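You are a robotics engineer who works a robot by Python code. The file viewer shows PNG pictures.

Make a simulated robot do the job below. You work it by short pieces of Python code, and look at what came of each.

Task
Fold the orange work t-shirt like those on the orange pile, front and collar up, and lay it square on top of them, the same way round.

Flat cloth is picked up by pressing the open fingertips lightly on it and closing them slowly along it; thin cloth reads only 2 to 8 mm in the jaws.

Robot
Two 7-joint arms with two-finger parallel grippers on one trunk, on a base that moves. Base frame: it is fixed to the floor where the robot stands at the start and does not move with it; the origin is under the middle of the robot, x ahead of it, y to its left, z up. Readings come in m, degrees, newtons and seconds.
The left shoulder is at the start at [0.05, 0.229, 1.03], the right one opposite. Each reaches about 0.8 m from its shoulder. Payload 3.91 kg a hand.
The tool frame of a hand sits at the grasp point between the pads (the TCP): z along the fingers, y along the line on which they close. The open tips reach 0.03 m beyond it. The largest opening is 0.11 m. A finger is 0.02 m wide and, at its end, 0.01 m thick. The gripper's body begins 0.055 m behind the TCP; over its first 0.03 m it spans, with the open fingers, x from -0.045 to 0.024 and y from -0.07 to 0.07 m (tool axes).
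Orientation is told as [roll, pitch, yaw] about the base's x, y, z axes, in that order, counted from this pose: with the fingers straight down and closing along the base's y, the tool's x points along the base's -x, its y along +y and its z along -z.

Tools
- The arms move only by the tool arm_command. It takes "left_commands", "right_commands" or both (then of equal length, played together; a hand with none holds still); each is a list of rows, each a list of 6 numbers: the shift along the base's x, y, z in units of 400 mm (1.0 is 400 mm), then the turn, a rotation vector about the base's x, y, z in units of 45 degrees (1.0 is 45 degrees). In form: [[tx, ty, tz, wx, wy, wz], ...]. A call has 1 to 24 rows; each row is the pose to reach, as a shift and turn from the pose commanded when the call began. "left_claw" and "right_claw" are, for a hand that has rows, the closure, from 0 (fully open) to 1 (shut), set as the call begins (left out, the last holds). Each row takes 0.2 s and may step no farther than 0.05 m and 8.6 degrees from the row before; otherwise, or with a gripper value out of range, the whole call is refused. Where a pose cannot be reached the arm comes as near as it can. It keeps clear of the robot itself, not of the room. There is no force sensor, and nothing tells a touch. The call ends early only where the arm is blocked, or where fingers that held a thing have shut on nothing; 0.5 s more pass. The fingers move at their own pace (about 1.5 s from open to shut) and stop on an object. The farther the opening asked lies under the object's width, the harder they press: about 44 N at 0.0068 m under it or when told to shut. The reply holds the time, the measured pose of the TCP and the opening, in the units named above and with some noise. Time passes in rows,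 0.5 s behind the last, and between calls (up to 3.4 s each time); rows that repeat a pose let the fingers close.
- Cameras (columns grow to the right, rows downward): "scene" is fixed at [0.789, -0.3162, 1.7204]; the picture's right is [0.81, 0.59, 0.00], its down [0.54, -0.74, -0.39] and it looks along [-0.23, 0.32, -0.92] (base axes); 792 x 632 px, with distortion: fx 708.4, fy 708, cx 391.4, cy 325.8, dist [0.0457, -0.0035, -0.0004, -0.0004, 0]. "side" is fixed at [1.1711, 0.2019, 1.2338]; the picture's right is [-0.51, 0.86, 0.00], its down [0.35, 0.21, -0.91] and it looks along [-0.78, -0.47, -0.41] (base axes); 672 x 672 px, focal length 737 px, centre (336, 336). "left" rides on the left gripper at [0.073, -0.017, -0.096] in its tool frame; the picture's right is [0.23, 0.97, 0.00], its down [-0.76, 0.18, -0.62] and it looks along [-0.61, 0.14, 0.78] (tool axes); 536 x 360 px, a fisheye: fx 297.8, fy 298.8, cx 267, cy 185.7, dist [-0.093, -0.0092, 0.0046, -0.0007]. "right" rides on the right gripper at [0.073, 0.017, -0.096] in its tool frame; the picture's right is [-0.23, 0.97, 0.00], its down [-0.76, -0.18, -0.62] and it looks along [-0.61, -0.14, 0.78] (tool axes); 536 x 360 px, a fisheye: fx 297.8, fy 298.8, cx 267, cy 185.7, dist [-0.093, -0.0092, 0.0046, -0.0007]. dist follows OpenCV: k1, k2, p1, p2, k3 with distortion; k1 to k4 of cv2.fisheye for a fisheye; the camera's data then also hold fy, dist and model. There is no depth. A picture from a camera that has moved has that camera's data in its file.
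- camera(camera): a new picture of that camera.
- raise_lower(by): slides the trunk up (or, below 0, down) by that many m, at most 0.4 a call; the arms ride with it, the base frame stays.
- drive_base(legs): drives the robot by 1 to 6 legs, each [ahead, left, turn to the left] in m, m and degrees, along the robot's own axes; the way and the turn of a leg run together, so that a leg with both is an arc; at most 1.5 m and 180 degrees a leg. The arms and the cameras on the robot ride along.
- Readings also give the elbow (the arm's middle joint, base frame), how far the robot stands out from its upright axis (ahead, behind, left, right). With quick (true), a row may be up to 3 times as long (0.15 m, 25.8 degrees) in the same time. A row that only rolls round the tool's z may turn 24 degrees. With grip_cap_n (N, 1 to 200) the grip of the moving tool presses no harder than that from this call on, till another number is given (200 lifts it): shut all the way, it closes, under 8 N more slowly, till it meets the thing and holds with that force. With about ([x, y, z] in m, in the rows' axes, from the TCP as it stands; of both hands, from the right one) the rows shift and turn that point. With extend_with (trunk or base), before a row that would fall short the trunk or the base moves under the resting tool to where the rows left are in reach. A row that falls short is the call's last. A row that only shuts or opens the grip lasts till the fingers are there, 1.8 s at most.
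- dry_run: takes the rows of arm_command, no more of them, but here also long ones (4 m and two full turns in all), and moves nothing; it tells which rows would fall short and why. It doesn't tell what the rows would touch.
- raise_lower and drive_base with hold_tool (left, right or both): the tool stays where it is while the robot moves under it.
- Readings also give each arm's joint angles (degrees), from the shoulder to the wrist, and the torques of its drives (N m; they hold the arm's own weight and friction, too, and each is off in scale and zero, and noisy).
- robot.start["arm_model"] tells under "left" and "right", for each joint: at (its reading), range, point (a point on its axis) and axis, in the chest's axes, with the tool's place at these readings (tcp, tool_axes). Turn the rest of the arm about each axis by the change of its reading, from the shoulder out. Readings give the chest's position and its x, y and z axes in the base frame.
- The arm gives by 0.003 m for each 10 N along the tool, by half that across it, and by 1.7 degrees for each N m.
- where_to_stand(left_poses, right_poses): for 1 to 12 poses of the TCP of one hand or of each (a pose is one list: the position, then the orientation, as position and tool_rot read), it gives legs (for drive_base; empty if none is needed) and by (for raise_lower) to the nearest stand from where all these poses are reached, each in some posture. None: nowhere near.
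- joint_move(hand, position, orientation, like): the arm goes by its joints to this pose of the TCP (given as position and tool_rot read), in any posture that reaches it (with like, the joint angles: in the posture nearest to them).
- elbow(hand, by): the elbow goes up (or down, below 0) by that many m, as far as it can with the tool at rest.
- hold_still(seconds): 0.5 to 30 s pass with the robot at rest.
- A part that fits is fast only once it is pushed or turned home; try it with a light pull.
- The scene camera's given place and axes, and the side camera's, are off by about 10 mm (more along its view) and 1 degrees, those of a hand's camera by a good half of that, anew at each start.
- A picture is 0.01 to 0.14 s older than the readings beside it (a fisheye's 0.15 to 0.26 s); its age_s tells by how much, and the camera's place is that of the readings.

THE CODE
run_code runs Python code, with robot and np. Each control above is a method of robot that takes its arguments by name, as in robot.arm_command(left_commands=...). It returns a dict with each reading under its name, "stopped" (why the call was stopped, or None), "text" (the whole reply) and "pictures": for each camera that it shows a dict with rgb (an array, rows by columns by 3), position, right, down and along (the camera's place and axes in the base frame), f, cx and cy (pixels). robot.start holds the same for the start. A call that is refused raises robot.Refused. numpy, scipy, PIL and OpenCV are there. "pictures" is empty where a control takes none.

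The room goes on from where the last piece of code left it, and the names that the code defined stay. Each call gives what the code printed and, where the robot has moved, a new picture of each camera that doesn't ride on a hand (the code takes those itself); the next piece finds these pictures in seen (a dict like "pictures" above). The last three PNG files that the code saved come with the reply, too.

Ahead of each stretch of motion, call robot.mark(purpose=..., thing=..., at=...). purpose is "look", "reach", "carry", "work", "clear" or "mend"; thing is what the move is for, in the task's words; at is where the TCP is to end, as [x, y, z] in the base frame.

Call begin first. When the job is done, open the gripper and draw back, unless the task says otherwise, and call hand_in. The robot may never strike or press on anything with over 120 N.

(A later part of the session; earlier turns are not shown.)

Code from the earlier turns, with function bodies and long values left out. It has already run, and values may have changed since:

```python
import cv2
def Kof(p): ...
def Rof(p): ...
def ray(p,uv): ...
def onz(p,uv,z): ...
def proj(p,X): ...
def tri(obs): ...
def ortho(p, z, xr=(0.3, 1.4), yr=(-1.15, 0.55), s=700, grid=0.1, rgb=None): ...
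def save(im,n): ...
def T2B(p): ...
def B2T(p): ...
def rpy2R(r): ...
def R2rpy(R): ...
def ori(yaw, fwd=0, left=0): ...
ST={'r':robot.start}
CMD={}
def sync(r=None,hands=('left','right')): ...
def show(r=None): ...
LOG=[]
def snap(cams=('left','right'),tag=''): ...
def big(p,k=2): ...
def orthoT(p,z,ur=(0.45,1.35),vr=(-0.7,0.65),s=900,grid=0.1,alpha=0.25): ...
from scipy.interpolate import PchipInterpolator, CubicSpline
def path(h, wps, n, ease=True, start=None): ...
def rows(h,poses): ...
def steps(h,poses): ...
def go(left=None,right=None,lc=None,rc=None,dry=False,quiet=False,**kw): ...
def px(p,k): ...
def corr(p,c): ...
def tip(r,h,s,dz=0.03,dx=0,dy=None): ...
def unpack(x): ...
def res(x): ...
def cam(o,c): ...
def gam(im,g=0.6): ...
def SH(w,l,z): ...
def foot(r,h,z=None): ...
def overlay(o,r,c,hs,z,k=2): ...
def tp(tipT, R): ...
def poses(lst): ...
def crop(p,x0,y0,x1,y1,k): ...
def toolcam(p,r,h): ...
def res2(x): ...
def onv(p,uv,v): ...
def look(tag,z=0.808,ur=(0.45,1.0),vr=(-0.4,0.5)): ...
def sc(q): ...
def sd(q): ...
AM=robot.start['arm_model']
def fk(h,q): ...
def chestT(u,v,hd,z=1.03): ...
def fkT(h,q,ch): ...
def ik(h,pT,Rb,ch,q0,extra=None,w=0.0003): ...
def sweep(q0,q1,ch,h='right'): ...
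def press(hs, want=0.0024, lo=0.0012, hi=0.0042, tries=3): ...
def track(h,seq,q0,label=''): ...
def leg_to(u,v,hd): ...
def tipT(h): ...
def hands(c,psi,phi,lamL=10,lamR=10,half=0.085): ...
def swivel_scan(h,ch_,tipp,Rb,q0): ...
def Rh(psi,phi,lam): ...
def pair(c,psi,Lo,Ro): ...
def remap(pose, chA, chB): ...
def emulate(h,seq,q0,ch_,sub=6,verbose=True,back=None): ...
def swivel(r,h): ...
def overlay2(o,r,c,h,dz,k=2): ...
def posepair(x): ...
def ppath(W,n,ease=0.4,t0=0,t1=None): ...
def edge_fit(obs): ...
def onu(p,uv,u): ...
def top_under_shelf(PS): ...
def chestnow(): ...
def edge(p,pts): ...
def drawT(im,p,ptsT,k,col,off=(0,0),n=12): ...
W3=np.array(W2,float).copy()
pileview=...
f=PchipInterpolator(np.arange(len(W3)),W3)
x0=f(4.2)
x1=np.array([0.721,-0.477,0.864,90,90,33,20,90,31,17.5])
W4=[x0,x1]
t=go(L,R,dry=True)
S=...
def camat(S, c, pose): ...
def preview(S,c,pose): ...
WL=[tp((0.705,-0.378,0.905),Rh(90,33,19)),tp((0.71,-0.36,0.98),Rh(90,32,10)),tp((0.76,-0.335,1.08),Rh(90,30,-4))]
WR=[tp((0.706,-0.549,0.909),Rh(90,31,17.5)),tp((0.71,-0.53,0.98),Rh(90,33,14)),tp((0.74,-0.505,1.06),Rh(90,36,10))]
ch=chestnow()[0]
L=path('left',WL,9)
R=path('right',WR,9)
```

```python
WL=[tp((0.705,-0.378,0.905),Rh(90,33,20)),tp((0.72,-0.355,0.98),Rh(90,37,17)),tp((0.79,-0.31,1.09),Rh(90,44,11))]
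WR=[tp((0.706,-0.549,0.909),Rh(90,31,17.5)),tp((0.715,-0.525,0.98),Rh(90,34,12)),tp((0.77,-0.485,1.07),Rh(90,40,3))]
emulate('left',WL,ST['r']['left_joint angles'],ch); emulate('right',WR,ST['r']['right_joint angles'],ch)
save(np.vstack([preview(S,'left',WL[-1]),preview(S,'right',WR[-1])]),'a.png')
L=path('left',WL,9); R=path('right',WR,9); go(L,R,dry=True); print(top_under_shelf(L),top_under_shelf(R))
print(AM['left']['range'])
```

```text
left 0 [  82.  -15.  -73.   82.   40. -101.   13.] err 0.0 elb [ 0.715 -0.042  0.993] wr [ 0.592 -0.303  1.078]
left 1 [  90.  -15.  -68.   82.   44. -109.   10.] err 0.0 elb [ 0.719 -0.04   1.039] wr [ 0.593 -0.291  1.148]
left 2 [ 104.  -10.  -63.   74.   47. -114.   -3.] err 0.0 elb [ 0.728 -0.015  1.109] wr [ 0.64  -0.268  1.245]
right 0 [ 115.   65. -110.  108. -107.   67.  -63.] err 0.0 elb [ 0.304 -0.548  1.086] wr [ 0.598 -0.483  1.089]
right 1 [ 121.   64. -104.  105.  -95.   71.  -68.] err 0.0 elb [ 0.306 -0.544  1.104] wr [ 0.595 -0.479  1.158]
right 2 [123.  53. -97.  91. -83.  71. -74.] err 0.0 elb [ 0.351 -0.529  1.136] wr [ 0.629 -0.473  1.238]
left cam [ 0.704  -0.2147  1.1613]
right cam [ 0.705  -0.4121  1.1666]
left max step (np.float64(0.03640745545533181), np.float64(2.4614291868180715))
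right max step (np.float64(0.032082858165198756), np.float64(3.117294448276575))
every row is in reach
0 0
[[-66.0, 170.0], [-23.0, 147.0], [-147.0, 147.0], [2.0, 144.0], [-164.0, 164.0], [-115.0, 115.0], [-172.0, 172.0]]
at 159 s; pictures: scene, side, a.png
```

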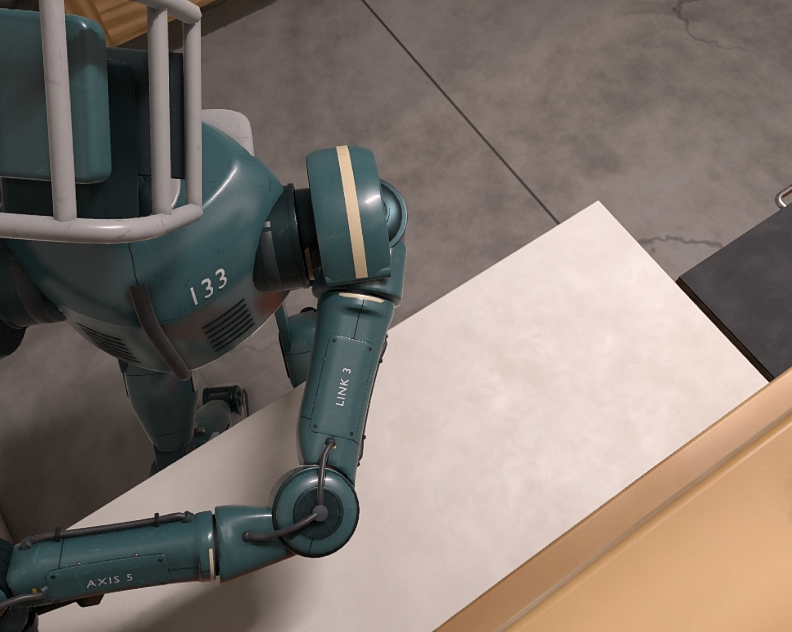

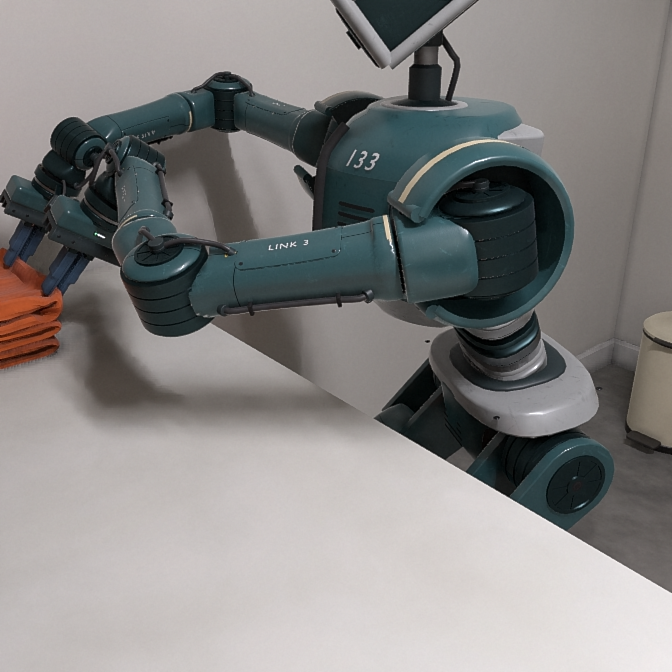

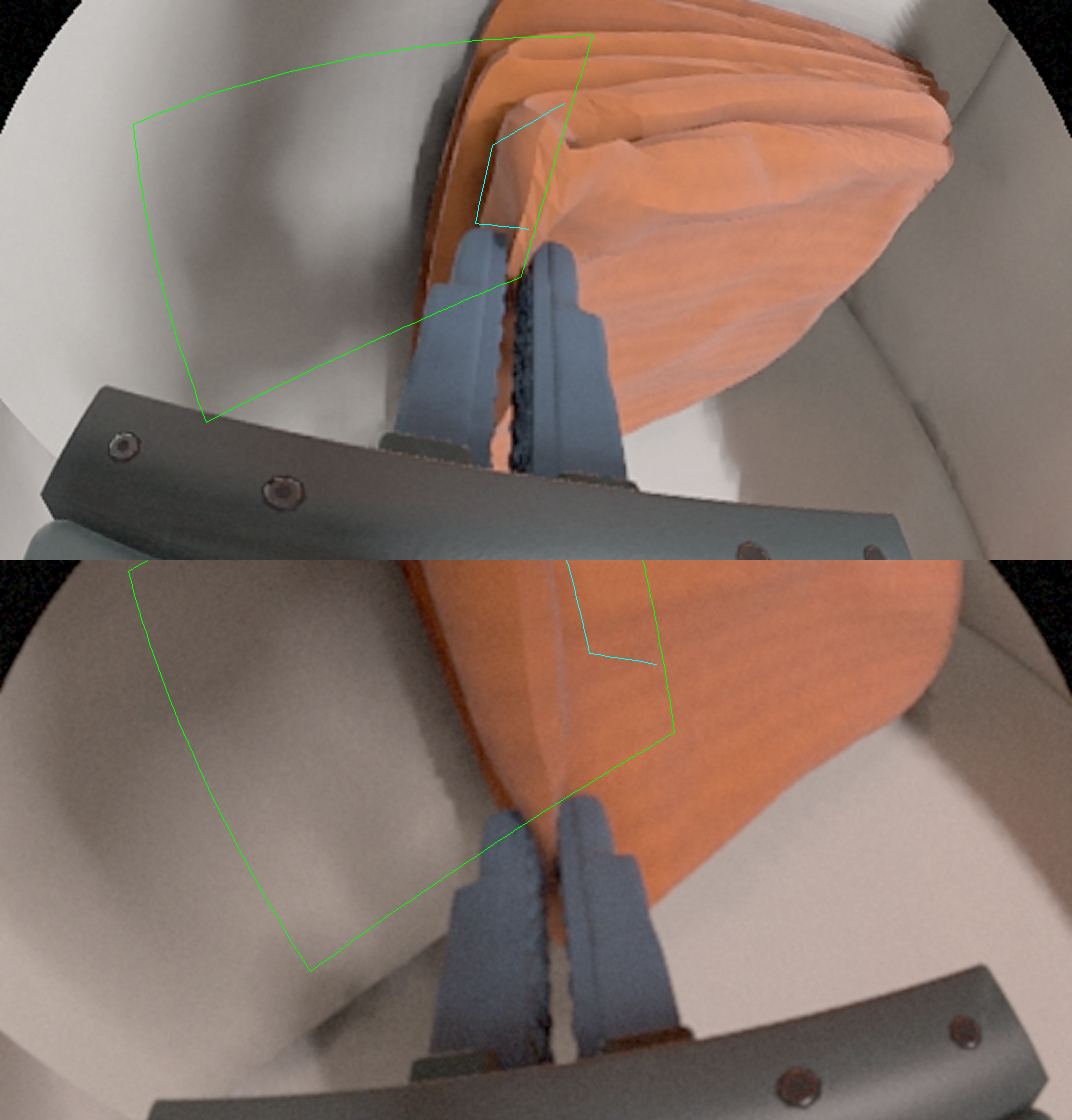

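```python
WL=[tp((0.703,-0.378,0.900),Rh(90,33,20)),tp((0.72,-0.355,0.98),Rh(90,37,17)),tp((0.80,-0.305,1.085),Rh(90,46,11))]
WR=[tp((0.704,-0.550,0.904),Rh(90,31,17.5)),tp((0.715,-0.525,0.98),Rh(90,34,12)),tp((0.77,-0.485,1.07),Rh(90,40,3))]
L=[CMD['left']]+path('left',WL[:1],3); R=[CMD['right']]+path('right',WR[:1],3)
robot.mark(purpose='clear',thing='folded orange work t-shirt',at=[float(x) for x in R[-1][0]])
r=go(L,R,lc=1-0.03/0.11,rc=1-0.03/0.11)
S=snap(('left','right','side'),'released')
save(pileview(S),'a.png')
save(gam(crop(S['side'],0,200,160,400,5)),'b.png')
```

```text
t 161.1 stopped None base [0.3222, -0.1288, -45.1] T [ 0.3468 -0.0108] chest [0.3239, -0.1329, 1.0305] out [0.57, 0.3, 0.3, 0.57]
left T [ 0.687  -0.3672  0.9246] rpyT [  34.7  -16.7 -101.3] gap 0.0297 elbT [ 0.717  -0.0401  0.998 ] 
   q [82.7, -14.5, -75.3, 82.3, 41.9, -99.6, 15.2] tau [12.43, -1.79, 6.0, 1.17, -0.53, 0.04, -0.06] 
   err [-0.0006  0.0006  0.001 ]
right T [ 0.6886 -0.5413  0.9285] rpyT [ 32.2 -14.9 -99.1] gap 0.0302 elbT [ 0.3006 -0.5485  1.0831] 
   q [114.2, 66.0, -109.5, 108.9, -107.4, 66.6, -63.3] tau [11.17, -3.94, 6.2, -0.85, -0.2, -0.28, -0.06] 
   err [-0.0007 -0.0004 -0.    ]
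at 161 s; pictures: scene, side, a.png, b.png
```

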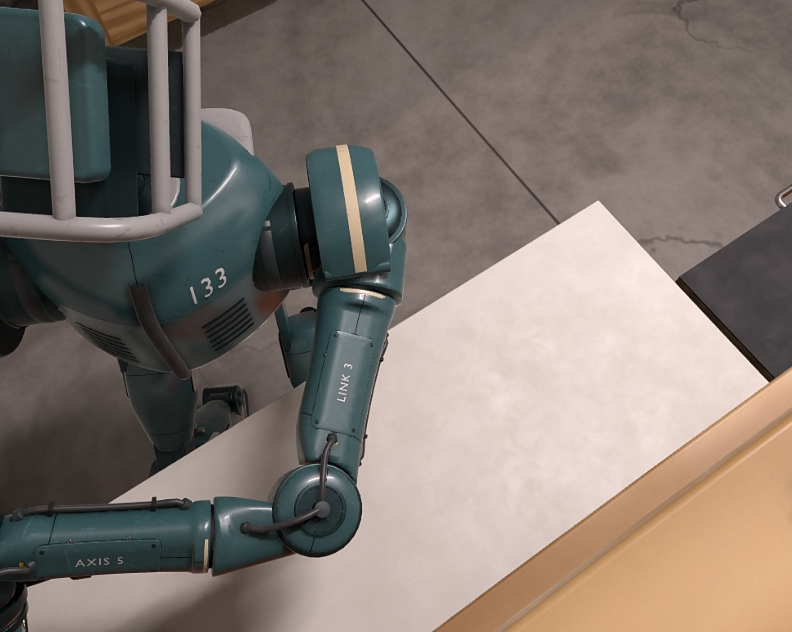

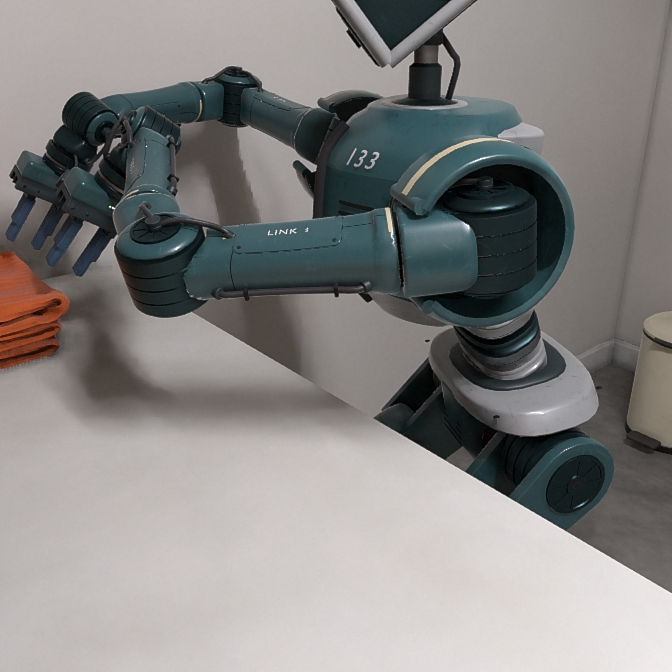

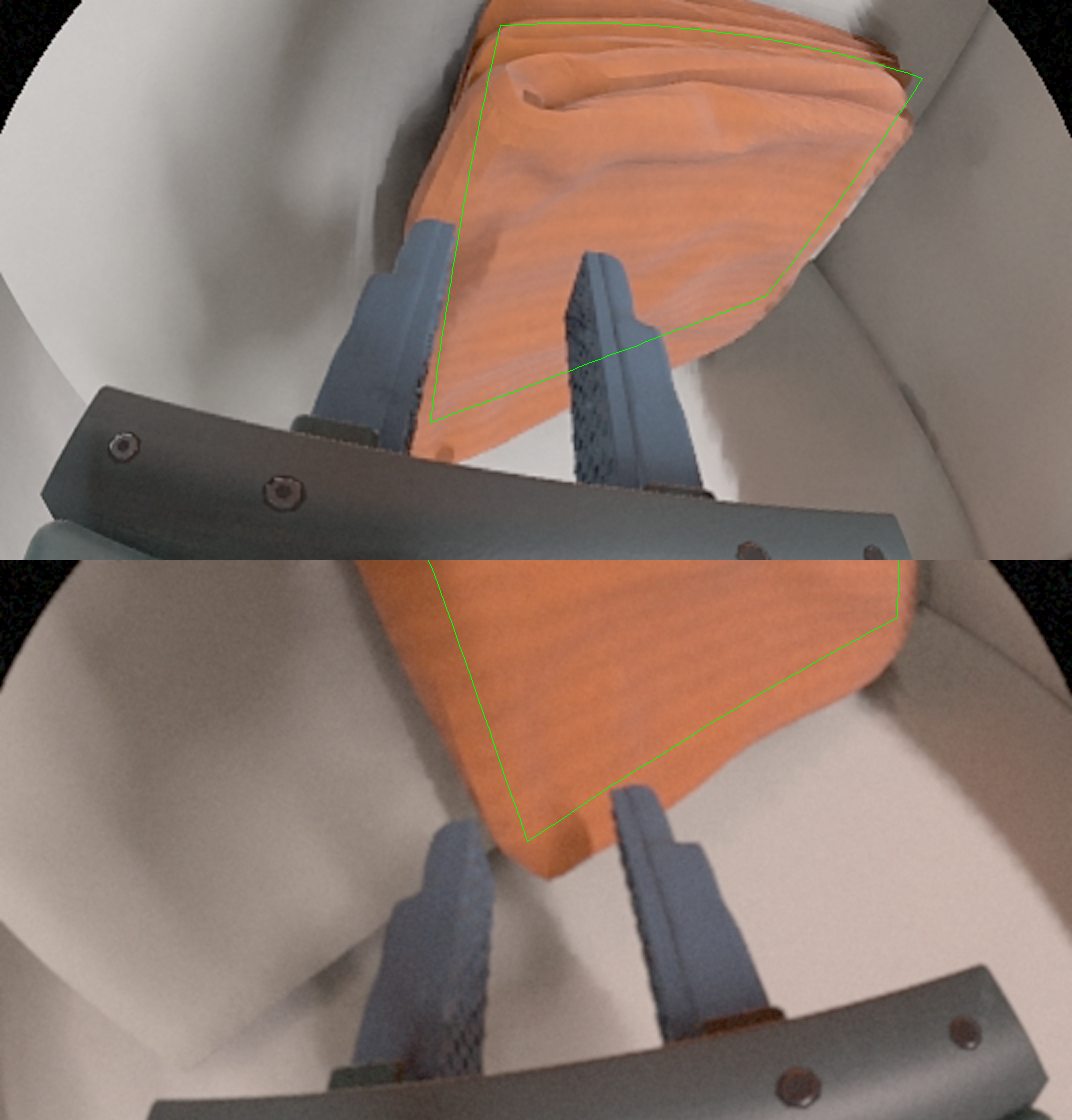

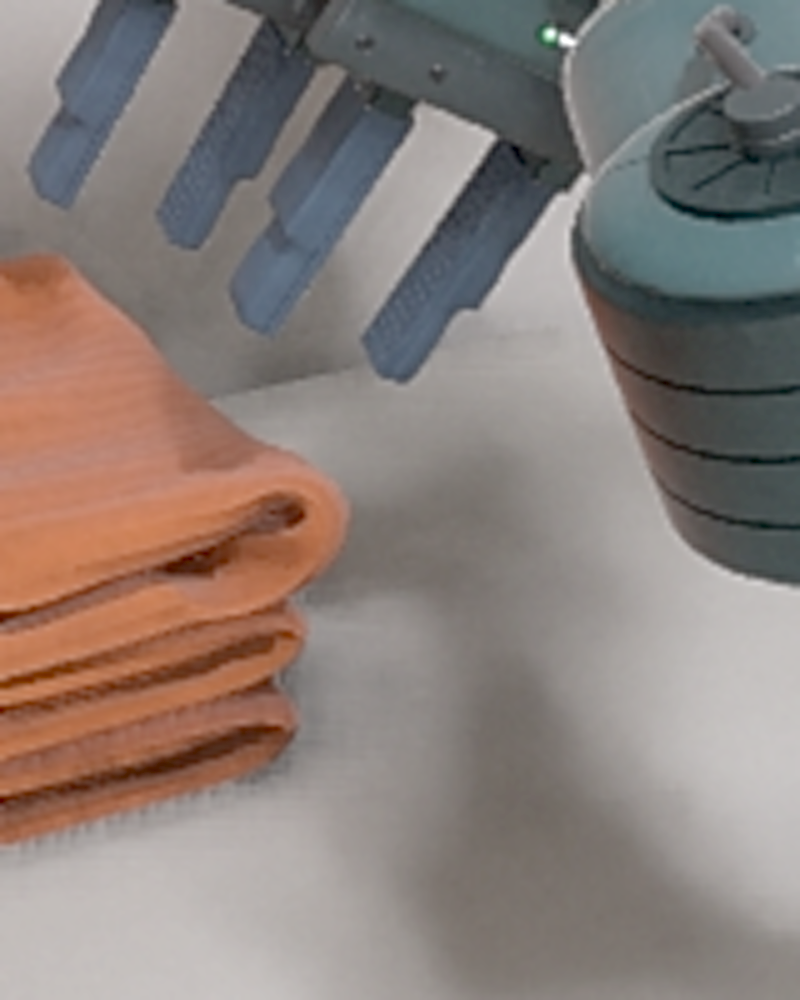

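```python
L=path('left',WL[1:],8); R=path('right',WR[1:],8)
t=go(L,R,dry=True)
if 'every row is in reach' in t:
    robot.mark(purpose='clear',thing='folded orange work t-shirt',at=[float(x) for x in R[-1][0]])
    r=go(L,R)
    S=snap(('left','right','side'),'clear1')
    save(np.vstack([gam(big(S['left']))[:560],gam(big(S['right']))[:560]]),'a.png')
    save(np.hstack([gam(orthoT(cam(S,c),z,ur=(0.65,1.2),vr=(-0.7,-0.28),s=1500,grid=0.05)) for c,z in (('left',0.856),('right',0.862))]),'c.png')
```

```text
left max step (np.float64(0.03408155565388283), np.float64(2.7602127856378393))
right max step (np.float64(0.029139262781796828), np.float64(2.961517278938847))
every row is in reach
t 163.8 stopped None base [0.3222, -0.1288, -45.1] T [ 0.3468 -0.0108] chest [0.324, -0.1328, 1.0293] out [0.6, 0.3, 0.3, 0.53]
left T [ 0.7777 -0.2993  1.1051] rpyT [ 46.4  -7.5 -97.9] gap 0.0297 elbT [0.7261 0.0162 1.163 ] 
   q [115.0, -4.0, -80.6, 76.3, 65.0, -102.2, 4.5] tau [12.33, 2.37, 5.35, -1.6, -0.72, 0.04, -0.01] 
   err [-0.0012  0.     -0.0004]
right T [ 0.7506 -0.4833  1.0932] rpyT [ 39.9  -2.2 -92.2] gap 0.0302 elbT [ 0.3523 -0.5296  1.1362] 
   q [122.5, 53.1, -96.6, 91.3, -83.1, 71.1, -73.3] tau [13.39, -3.0, 5.93, -1.73, -0.07, -0.47, 0.02] 
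   err [-0.0002  0.0001  0.0003]
at 164 s; pictures: scene, side, a.png, c.png
```

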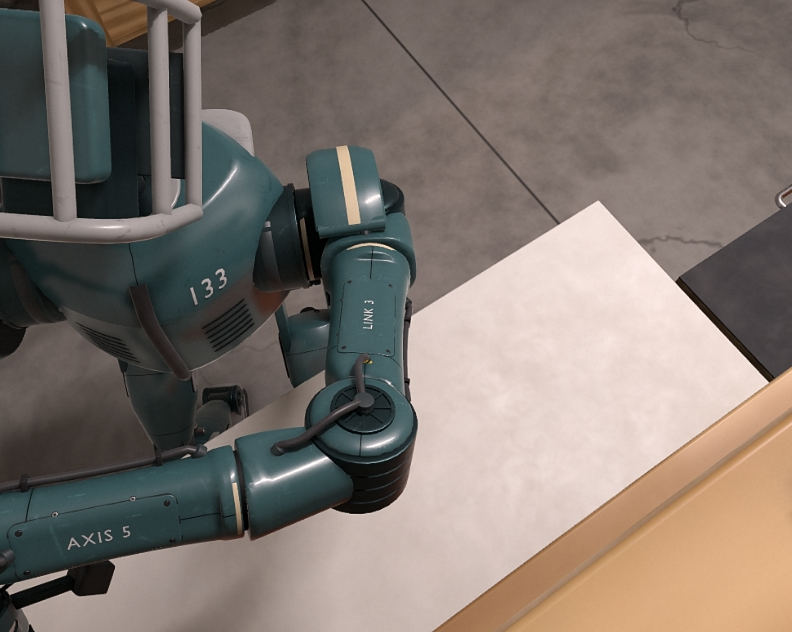

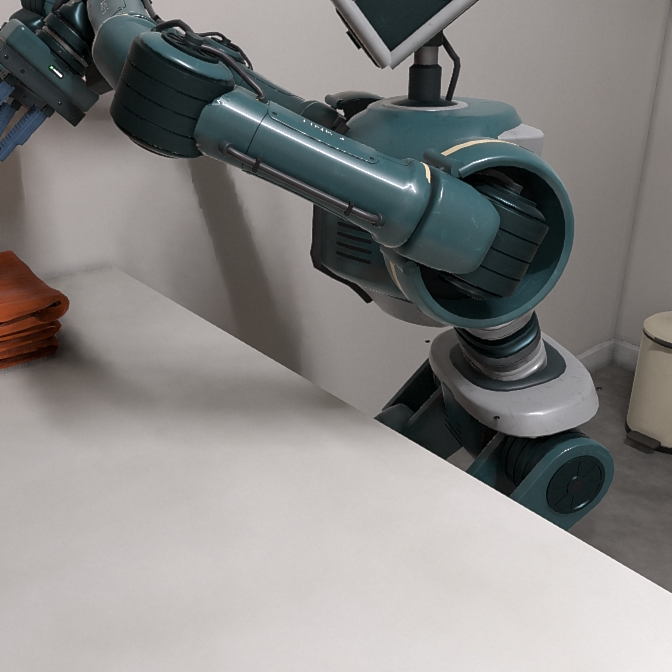

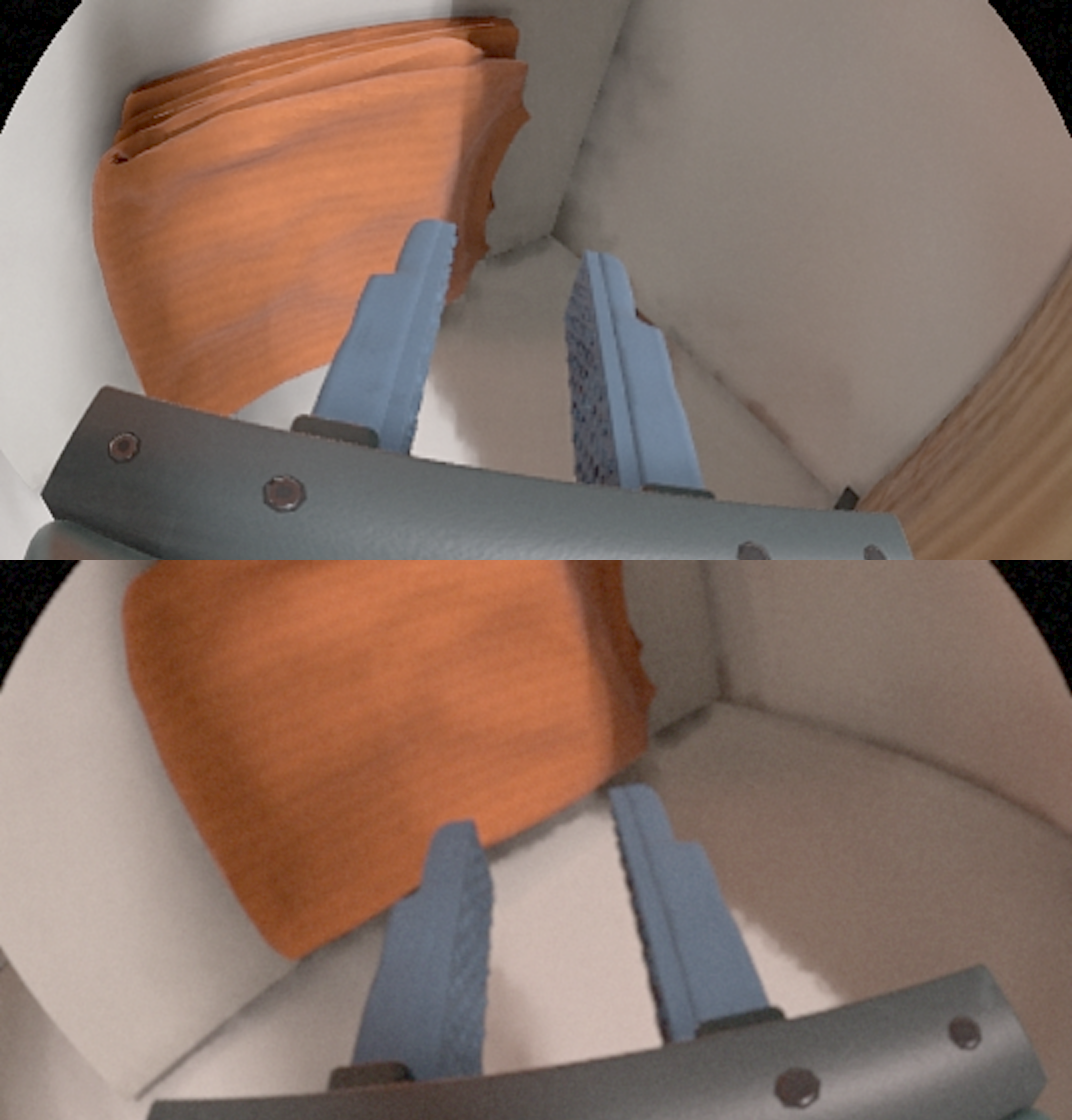

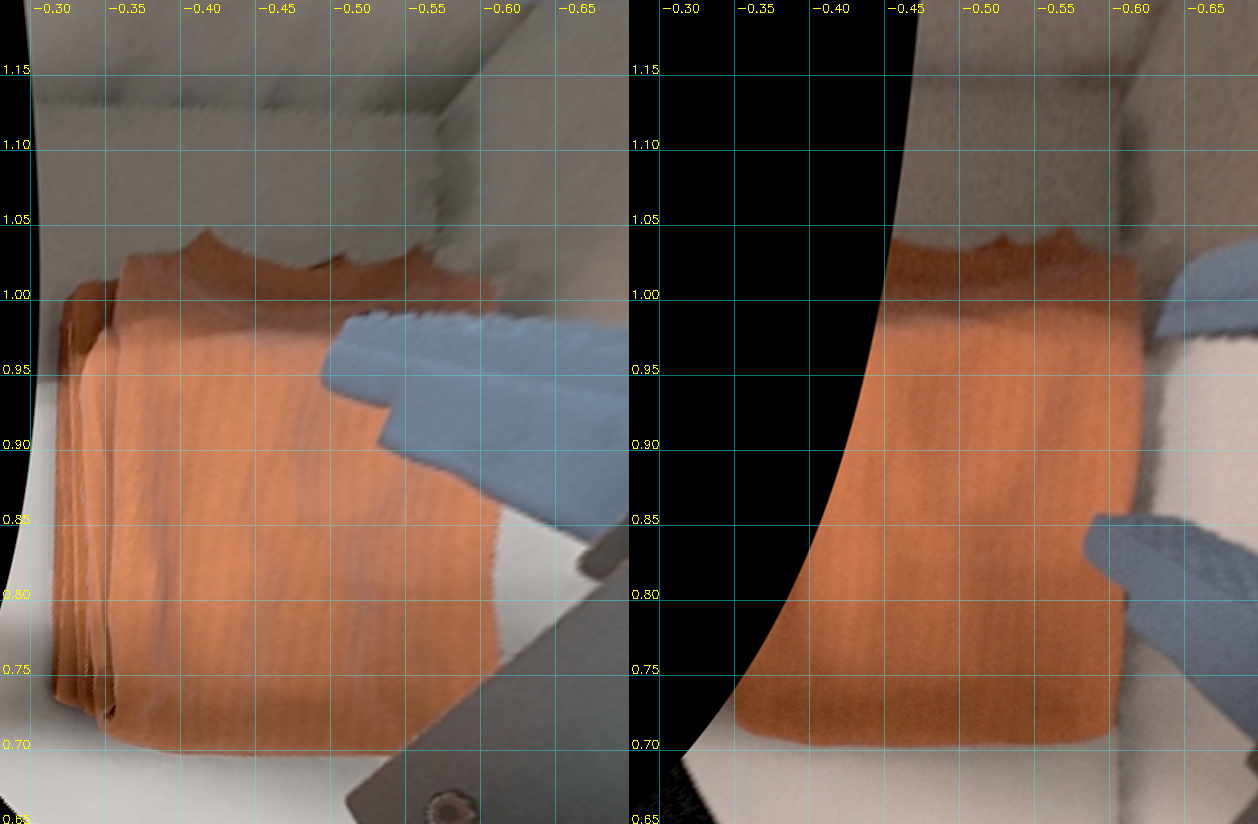

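```python
def avg(c,n=6):
    ps=[robot.camera(camera=c)['pictures'][c] for _ in range(n)]
    p=dict(ps[-1]); p['rgb']=np.mean([q['rgb'].astype(float) for q in ps],axis=0).round().astype(np.uint8); return p
SA={c:avg(c) for c in ('left','right','side')}
save(gam(crop(SA['left'],190,0,290,170,7),0.5),'a.png')
save(gam(crop(SA['right'],250,0,370,130,8),0.5),'b.png')
save(gam(crop(SA['left'],35,15,175,115,8),0.55),'c.png')
```

```text
at 164 s; pictures: a.png, b.png, c.png
```

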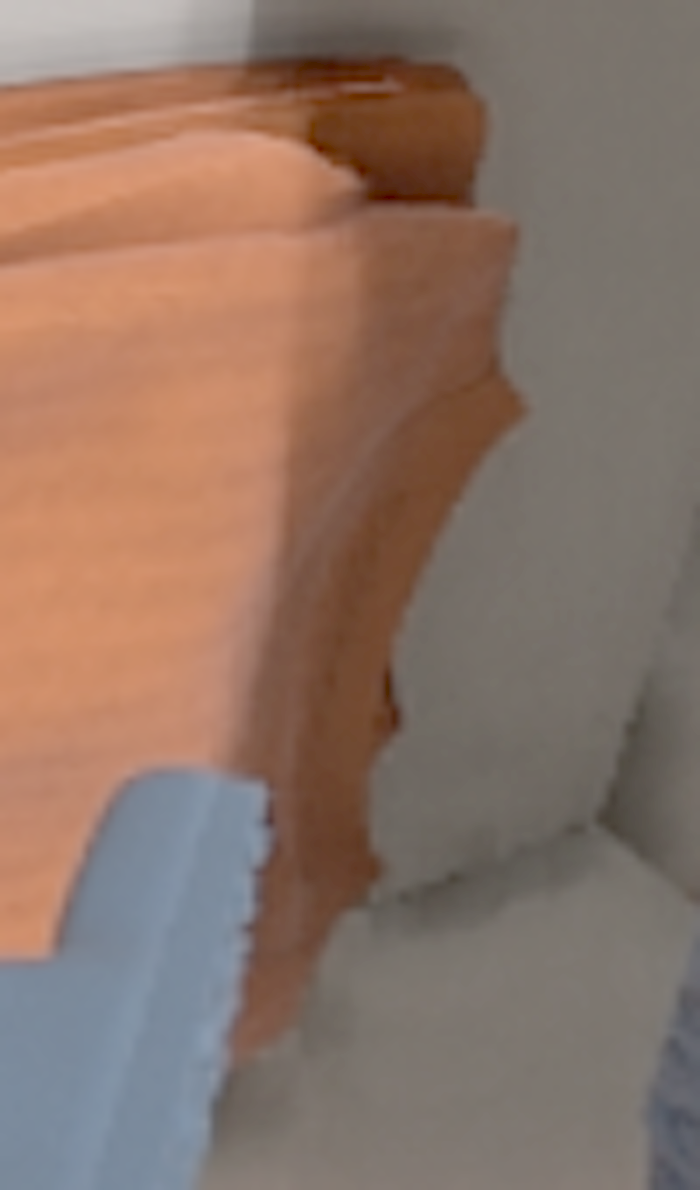

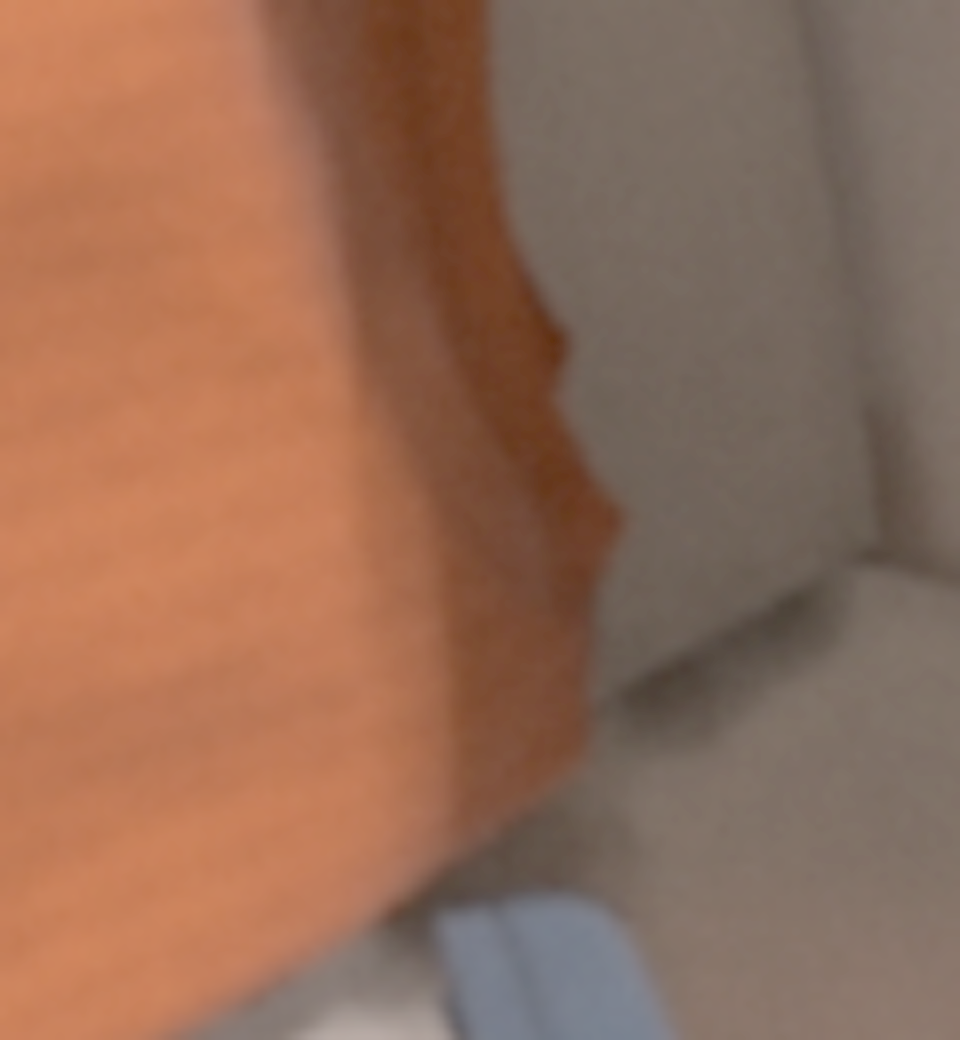

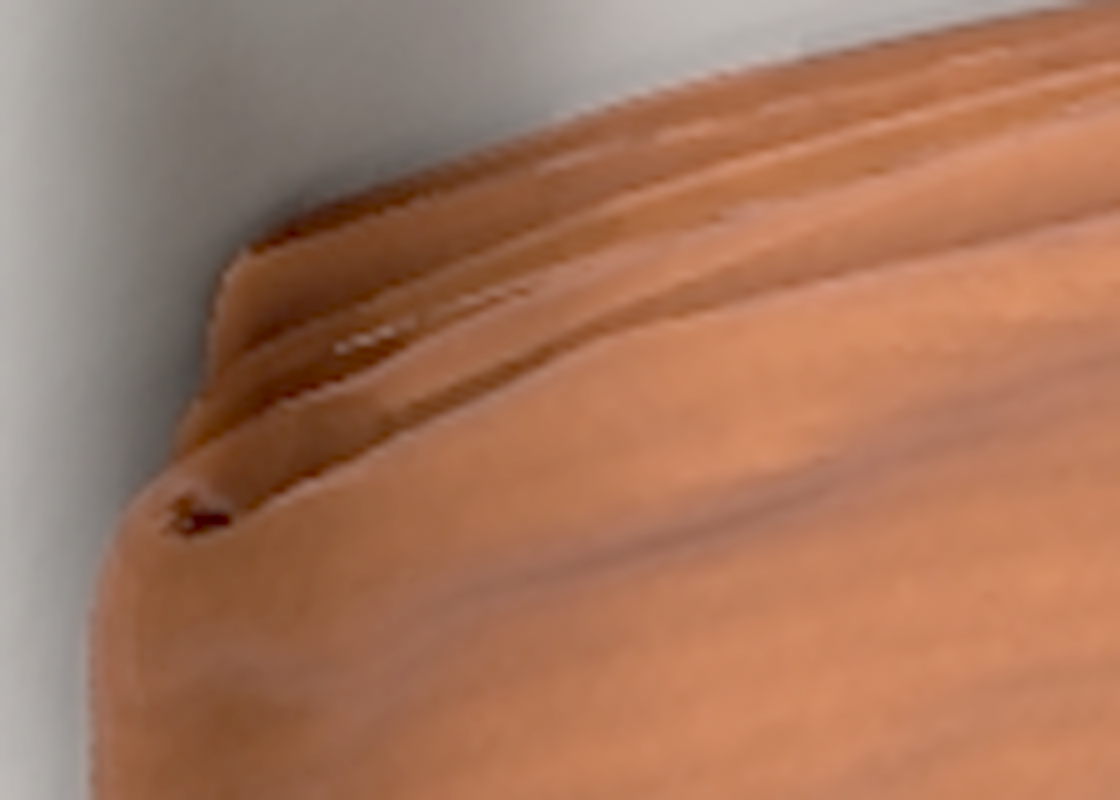

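```python
pl,pr,ps=cam(SA,'left'),cam(SA,'right'),cam(SA,'side')
def cp(q,k,off): a=px(q,k); return (a[0]+off[0],a[1]+off[1])
A=lambda q:cp(q,7,(190,0)); B=lambda q:cp(q,8,(250,0)); C=lambda q:cp(q,8,(35,15))
for nm,a,b in [('shirt R collar tip',(386,872),(626,518)),('pile R collar tip',(402,725),(571,340)),('shirt R shoulder',(298,1030),(584,765)),('room corner',(597,823),(878,557))]:
    X,e=tri([(pl,[A(a)]),(pr,[B(b)])]); print(nm,B2T(X),e)
for nm,a in [('shirt L collar tip',(528,408)),('shirt L shoulder',(517,222)),('pile L shoulder',(485,105)),('hem left end',(365,188)),('hem left bulge',(230,130))]:
    print(nm,[(z,B2T(onz(pl,[A(a)],z)[0])[:2].round(3).tolist()) for z in (0.83,0.84,0.85,0.86)])
for nm,a in [('pile near-left bottom shirt',(235,258)),('pile top near-left',(200,405)),('shirt near-left',(125,510)),('shirt fold',(90,700))]:
    print(nm,[(z,B2T(onz(pl,[C(a)],z)[0])[:2].round(3).tolist()) for z in (0.81,0.825,0.84,0.85,0.86)])
for nm,q in [('pile bottom fold',(297,725)),('pile top fold',(305,630)),('shirt fold',(348,510))]:
    uv=cp(q,5,(0,200)); print(nm,[(v,B2T(T2B(onv(ps,[uv],v)[0]))[[0,2]].round(3).tolist()) for v in (-0.34,-0.35,-0.36)])
```

```text
shirt R collar tip [ 1.0574 -0.5762  0.8472] [0.0065, 0.0065]
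pile R collar tip [ 1.0702 -0.54    0.8292] [0.0068, 0.0068]
shirt R shoulder [ 1.0321 -0.6249  0.848 ] [0.0052, 0.0052]
room corner [ 1.2036 -0.6407  0.808 ] [0.007, 0.007]
shirt L collar tip [(0.83, [1.078, -0.435]), (0.84, [1.066, -0.428]), (0.85, [1.055, -0.421]), (0.86, [1.044, -0.414])]
shirt L shoulder [(0.83, [1.057, -0.377]), (0.84, [1.046, -0.372]), (0.85, [1.035, -0.367]), (0.86, [1.025, -0.362])]
pile L shoulder [(0.83, [1.037, -0.343]), (0.84, [1.026, -0.339]), (0.85, [1.016, -0.335]), (0.86, [1.006, -0.331])]
hem left end [(0.83, [1.006, -0.363]), (0.84, [0.997, -0.358]), (0.85, [0.988, -0.354]), (0.86, [0.979, -0.349])]
hem left bulge [(0.83, [0.966, -0.344]), (0.84, [0.958, -0.34]), (0.85, [0.95, -0.336]), (0.86, [0.942, -0.332])]
pile near-left bottom shirt [(0.81, [0.738, -0.333]), (0.825, [0.737, -0.328]), (0.84, [0.736, -0.322]), (0.85, [0.735, -0.319]), (0.86, [0.734, -0.315])]
pile top near-left [(0.81, [0.73, -0.356]), (0.825, [0.729, -0.35]), (0.84, [0.728, -0.343]), (0.85, [0.728, -0.339]), (0.86, [0.727, -0.335])]
shirt near-left [(0.81, [0.714, -0.368]), (0.825, [0.714, -0.361]), (0.84, [0.714, -0.354]), (0.85, [0.714, -0.35]), (0.86, [0.714, -0.345])]
shirt fold [(0.81, [0.701, -0.399]), (0.825, [0.702, -0.39]), (0.84, [0.702, -0.382]), (0.85, [0.702, -0.377]), (0.86, [0.703, -0.371])]
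pile bottom fold [(-0.34, [0.739, 0.81]), (-0.35, [0.736, 0.806]), (-0.36, [0.733, 0.801])]
pile top fold [(-0.34, [0.733, 0.837]), (-0.35, [0.73, 0.832]), (-0.36, [0.726, 0.828])]
shirt fold [(-0.34, [0.716, 0.867]), (-0.35, [0.713, 0.863]), (-0.36, [0.709, 0.859])]
at 164 s; pictures: none, as the robot has not moved
```

```python
def norm(im):
    f=im.astype(float); g=cv2.GaussianBlur(f.mean(2),(0,0),25)[...,None]
    return np.clip(f/(g+8)*120,0,255).astype(np.uint8)
ims=[]
for o,c,z in ((LOG[2][2],'right',0.838),(LOG[19][2],'right',0.838),(SA,'left',0.852),(SA,'right',0.856)):
    ims.append(gam(orthoT(cam(o,c),z,ur=(0.66,1.12),vr=(-0.67,-0.30),s=1400,grid=0.1),0.5))
save(np.vstack([np.hstack(ims[:2]),np.hstack(ims[2:])]),'a.png')
o=LOG[30][2]; save(np.vstack([gam(big(o['left']))[:560],gam(big(o['right']))[:560]]),'b.png')
save(np.hstack([gam(crop(LOG[0][2]['side'],0,230,110,390,5)),gam(crop(SA['side'],0,230,110,390,5))]),'c.png')
```

```text
at 164 s; pictures: a.png, b.png, c.png
```

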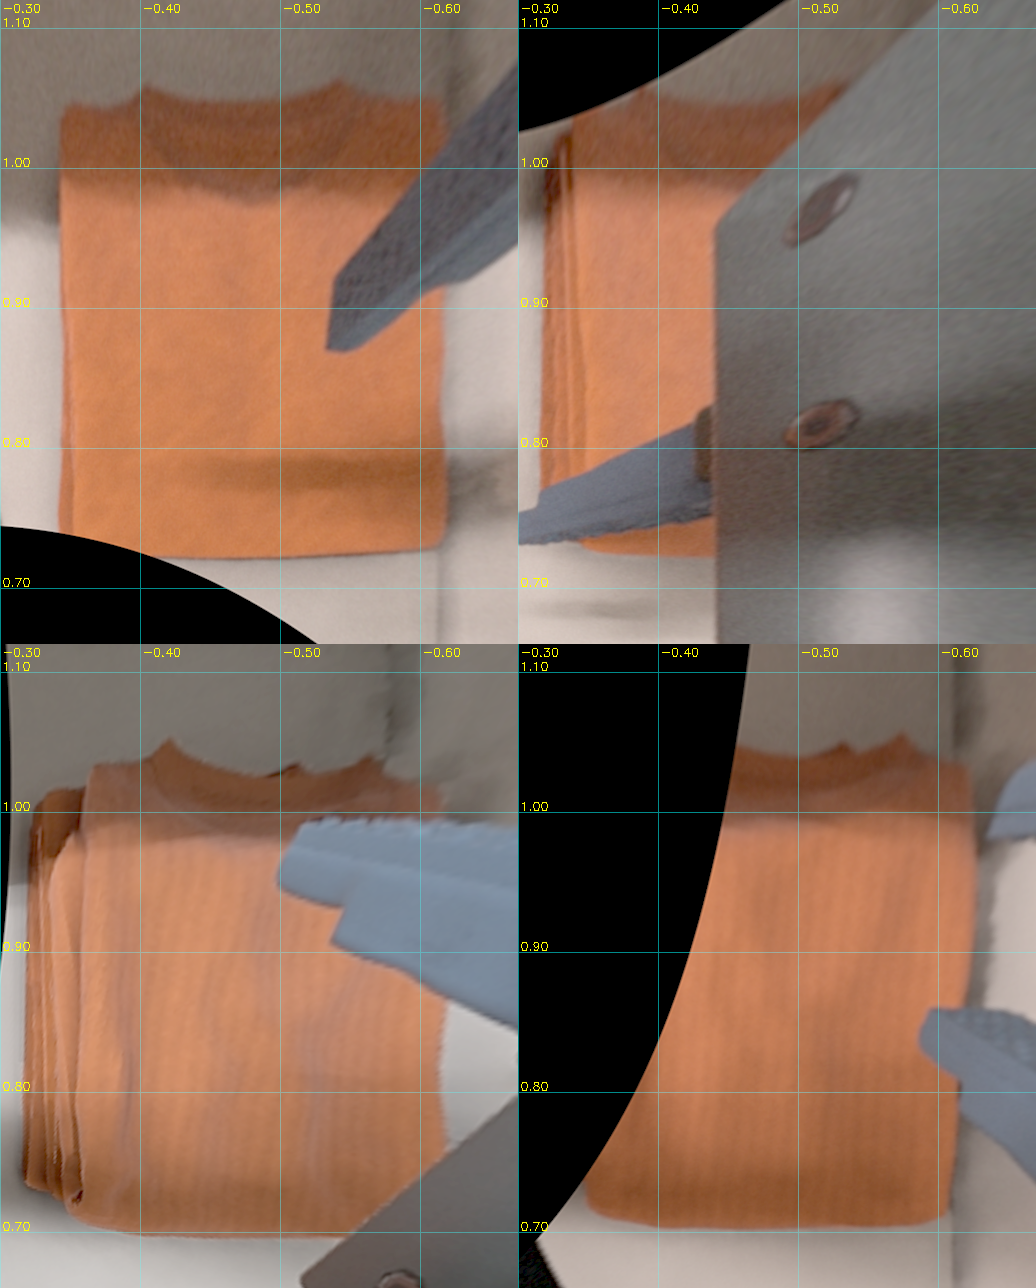

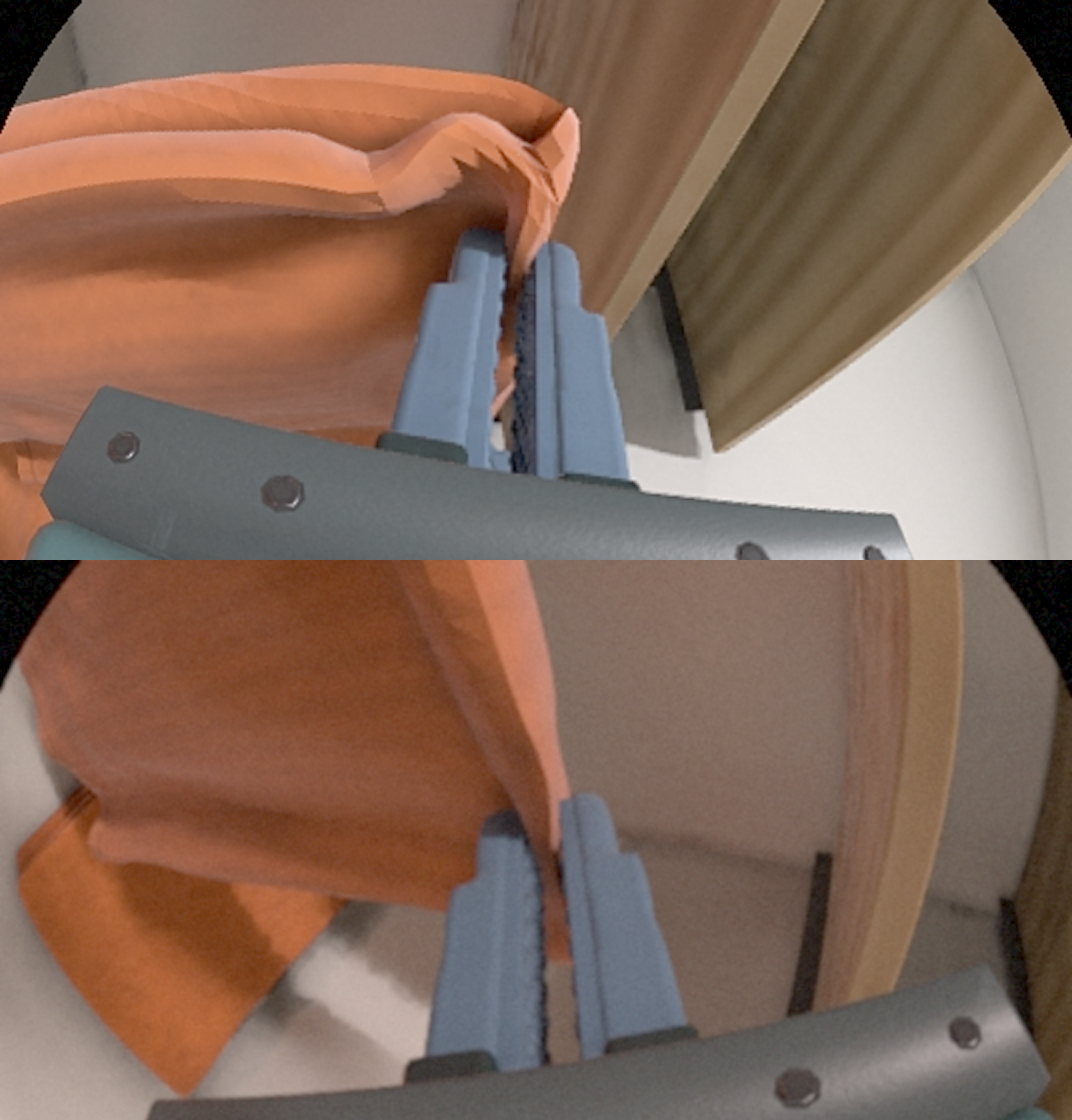

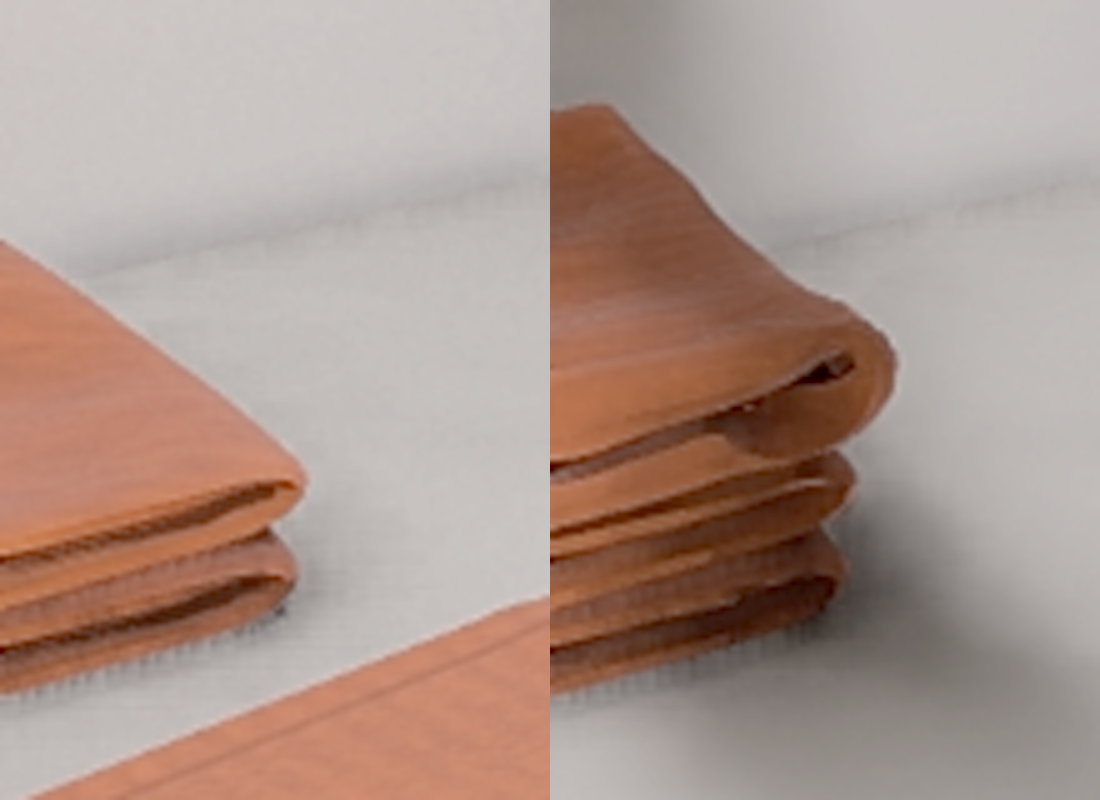

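```python
o=LOG[0][2]
save(np.hstack([gam(orthoT(cam(o,'scene'),0.803,ur=(0.5,1.0),vr=(-0.35,0.5),s=1500,grid=0.5),0.7)]),'a.png')
save(np.hstack([gam(crop(LOG[29][2]['side'],0,200,200,420,4),0.6),gam(crop(LOG[28][2]['side'],60,250,260,470,4),0.6)]),'b.png')
save(np.vstack([gam(big(LOG[2][2]['left']))[:560],gam(big(LOG[2][2]['right']))[:560]]),'c.png')
```

```text
at 164 s; pictures: a.png, b.png, c.png
```

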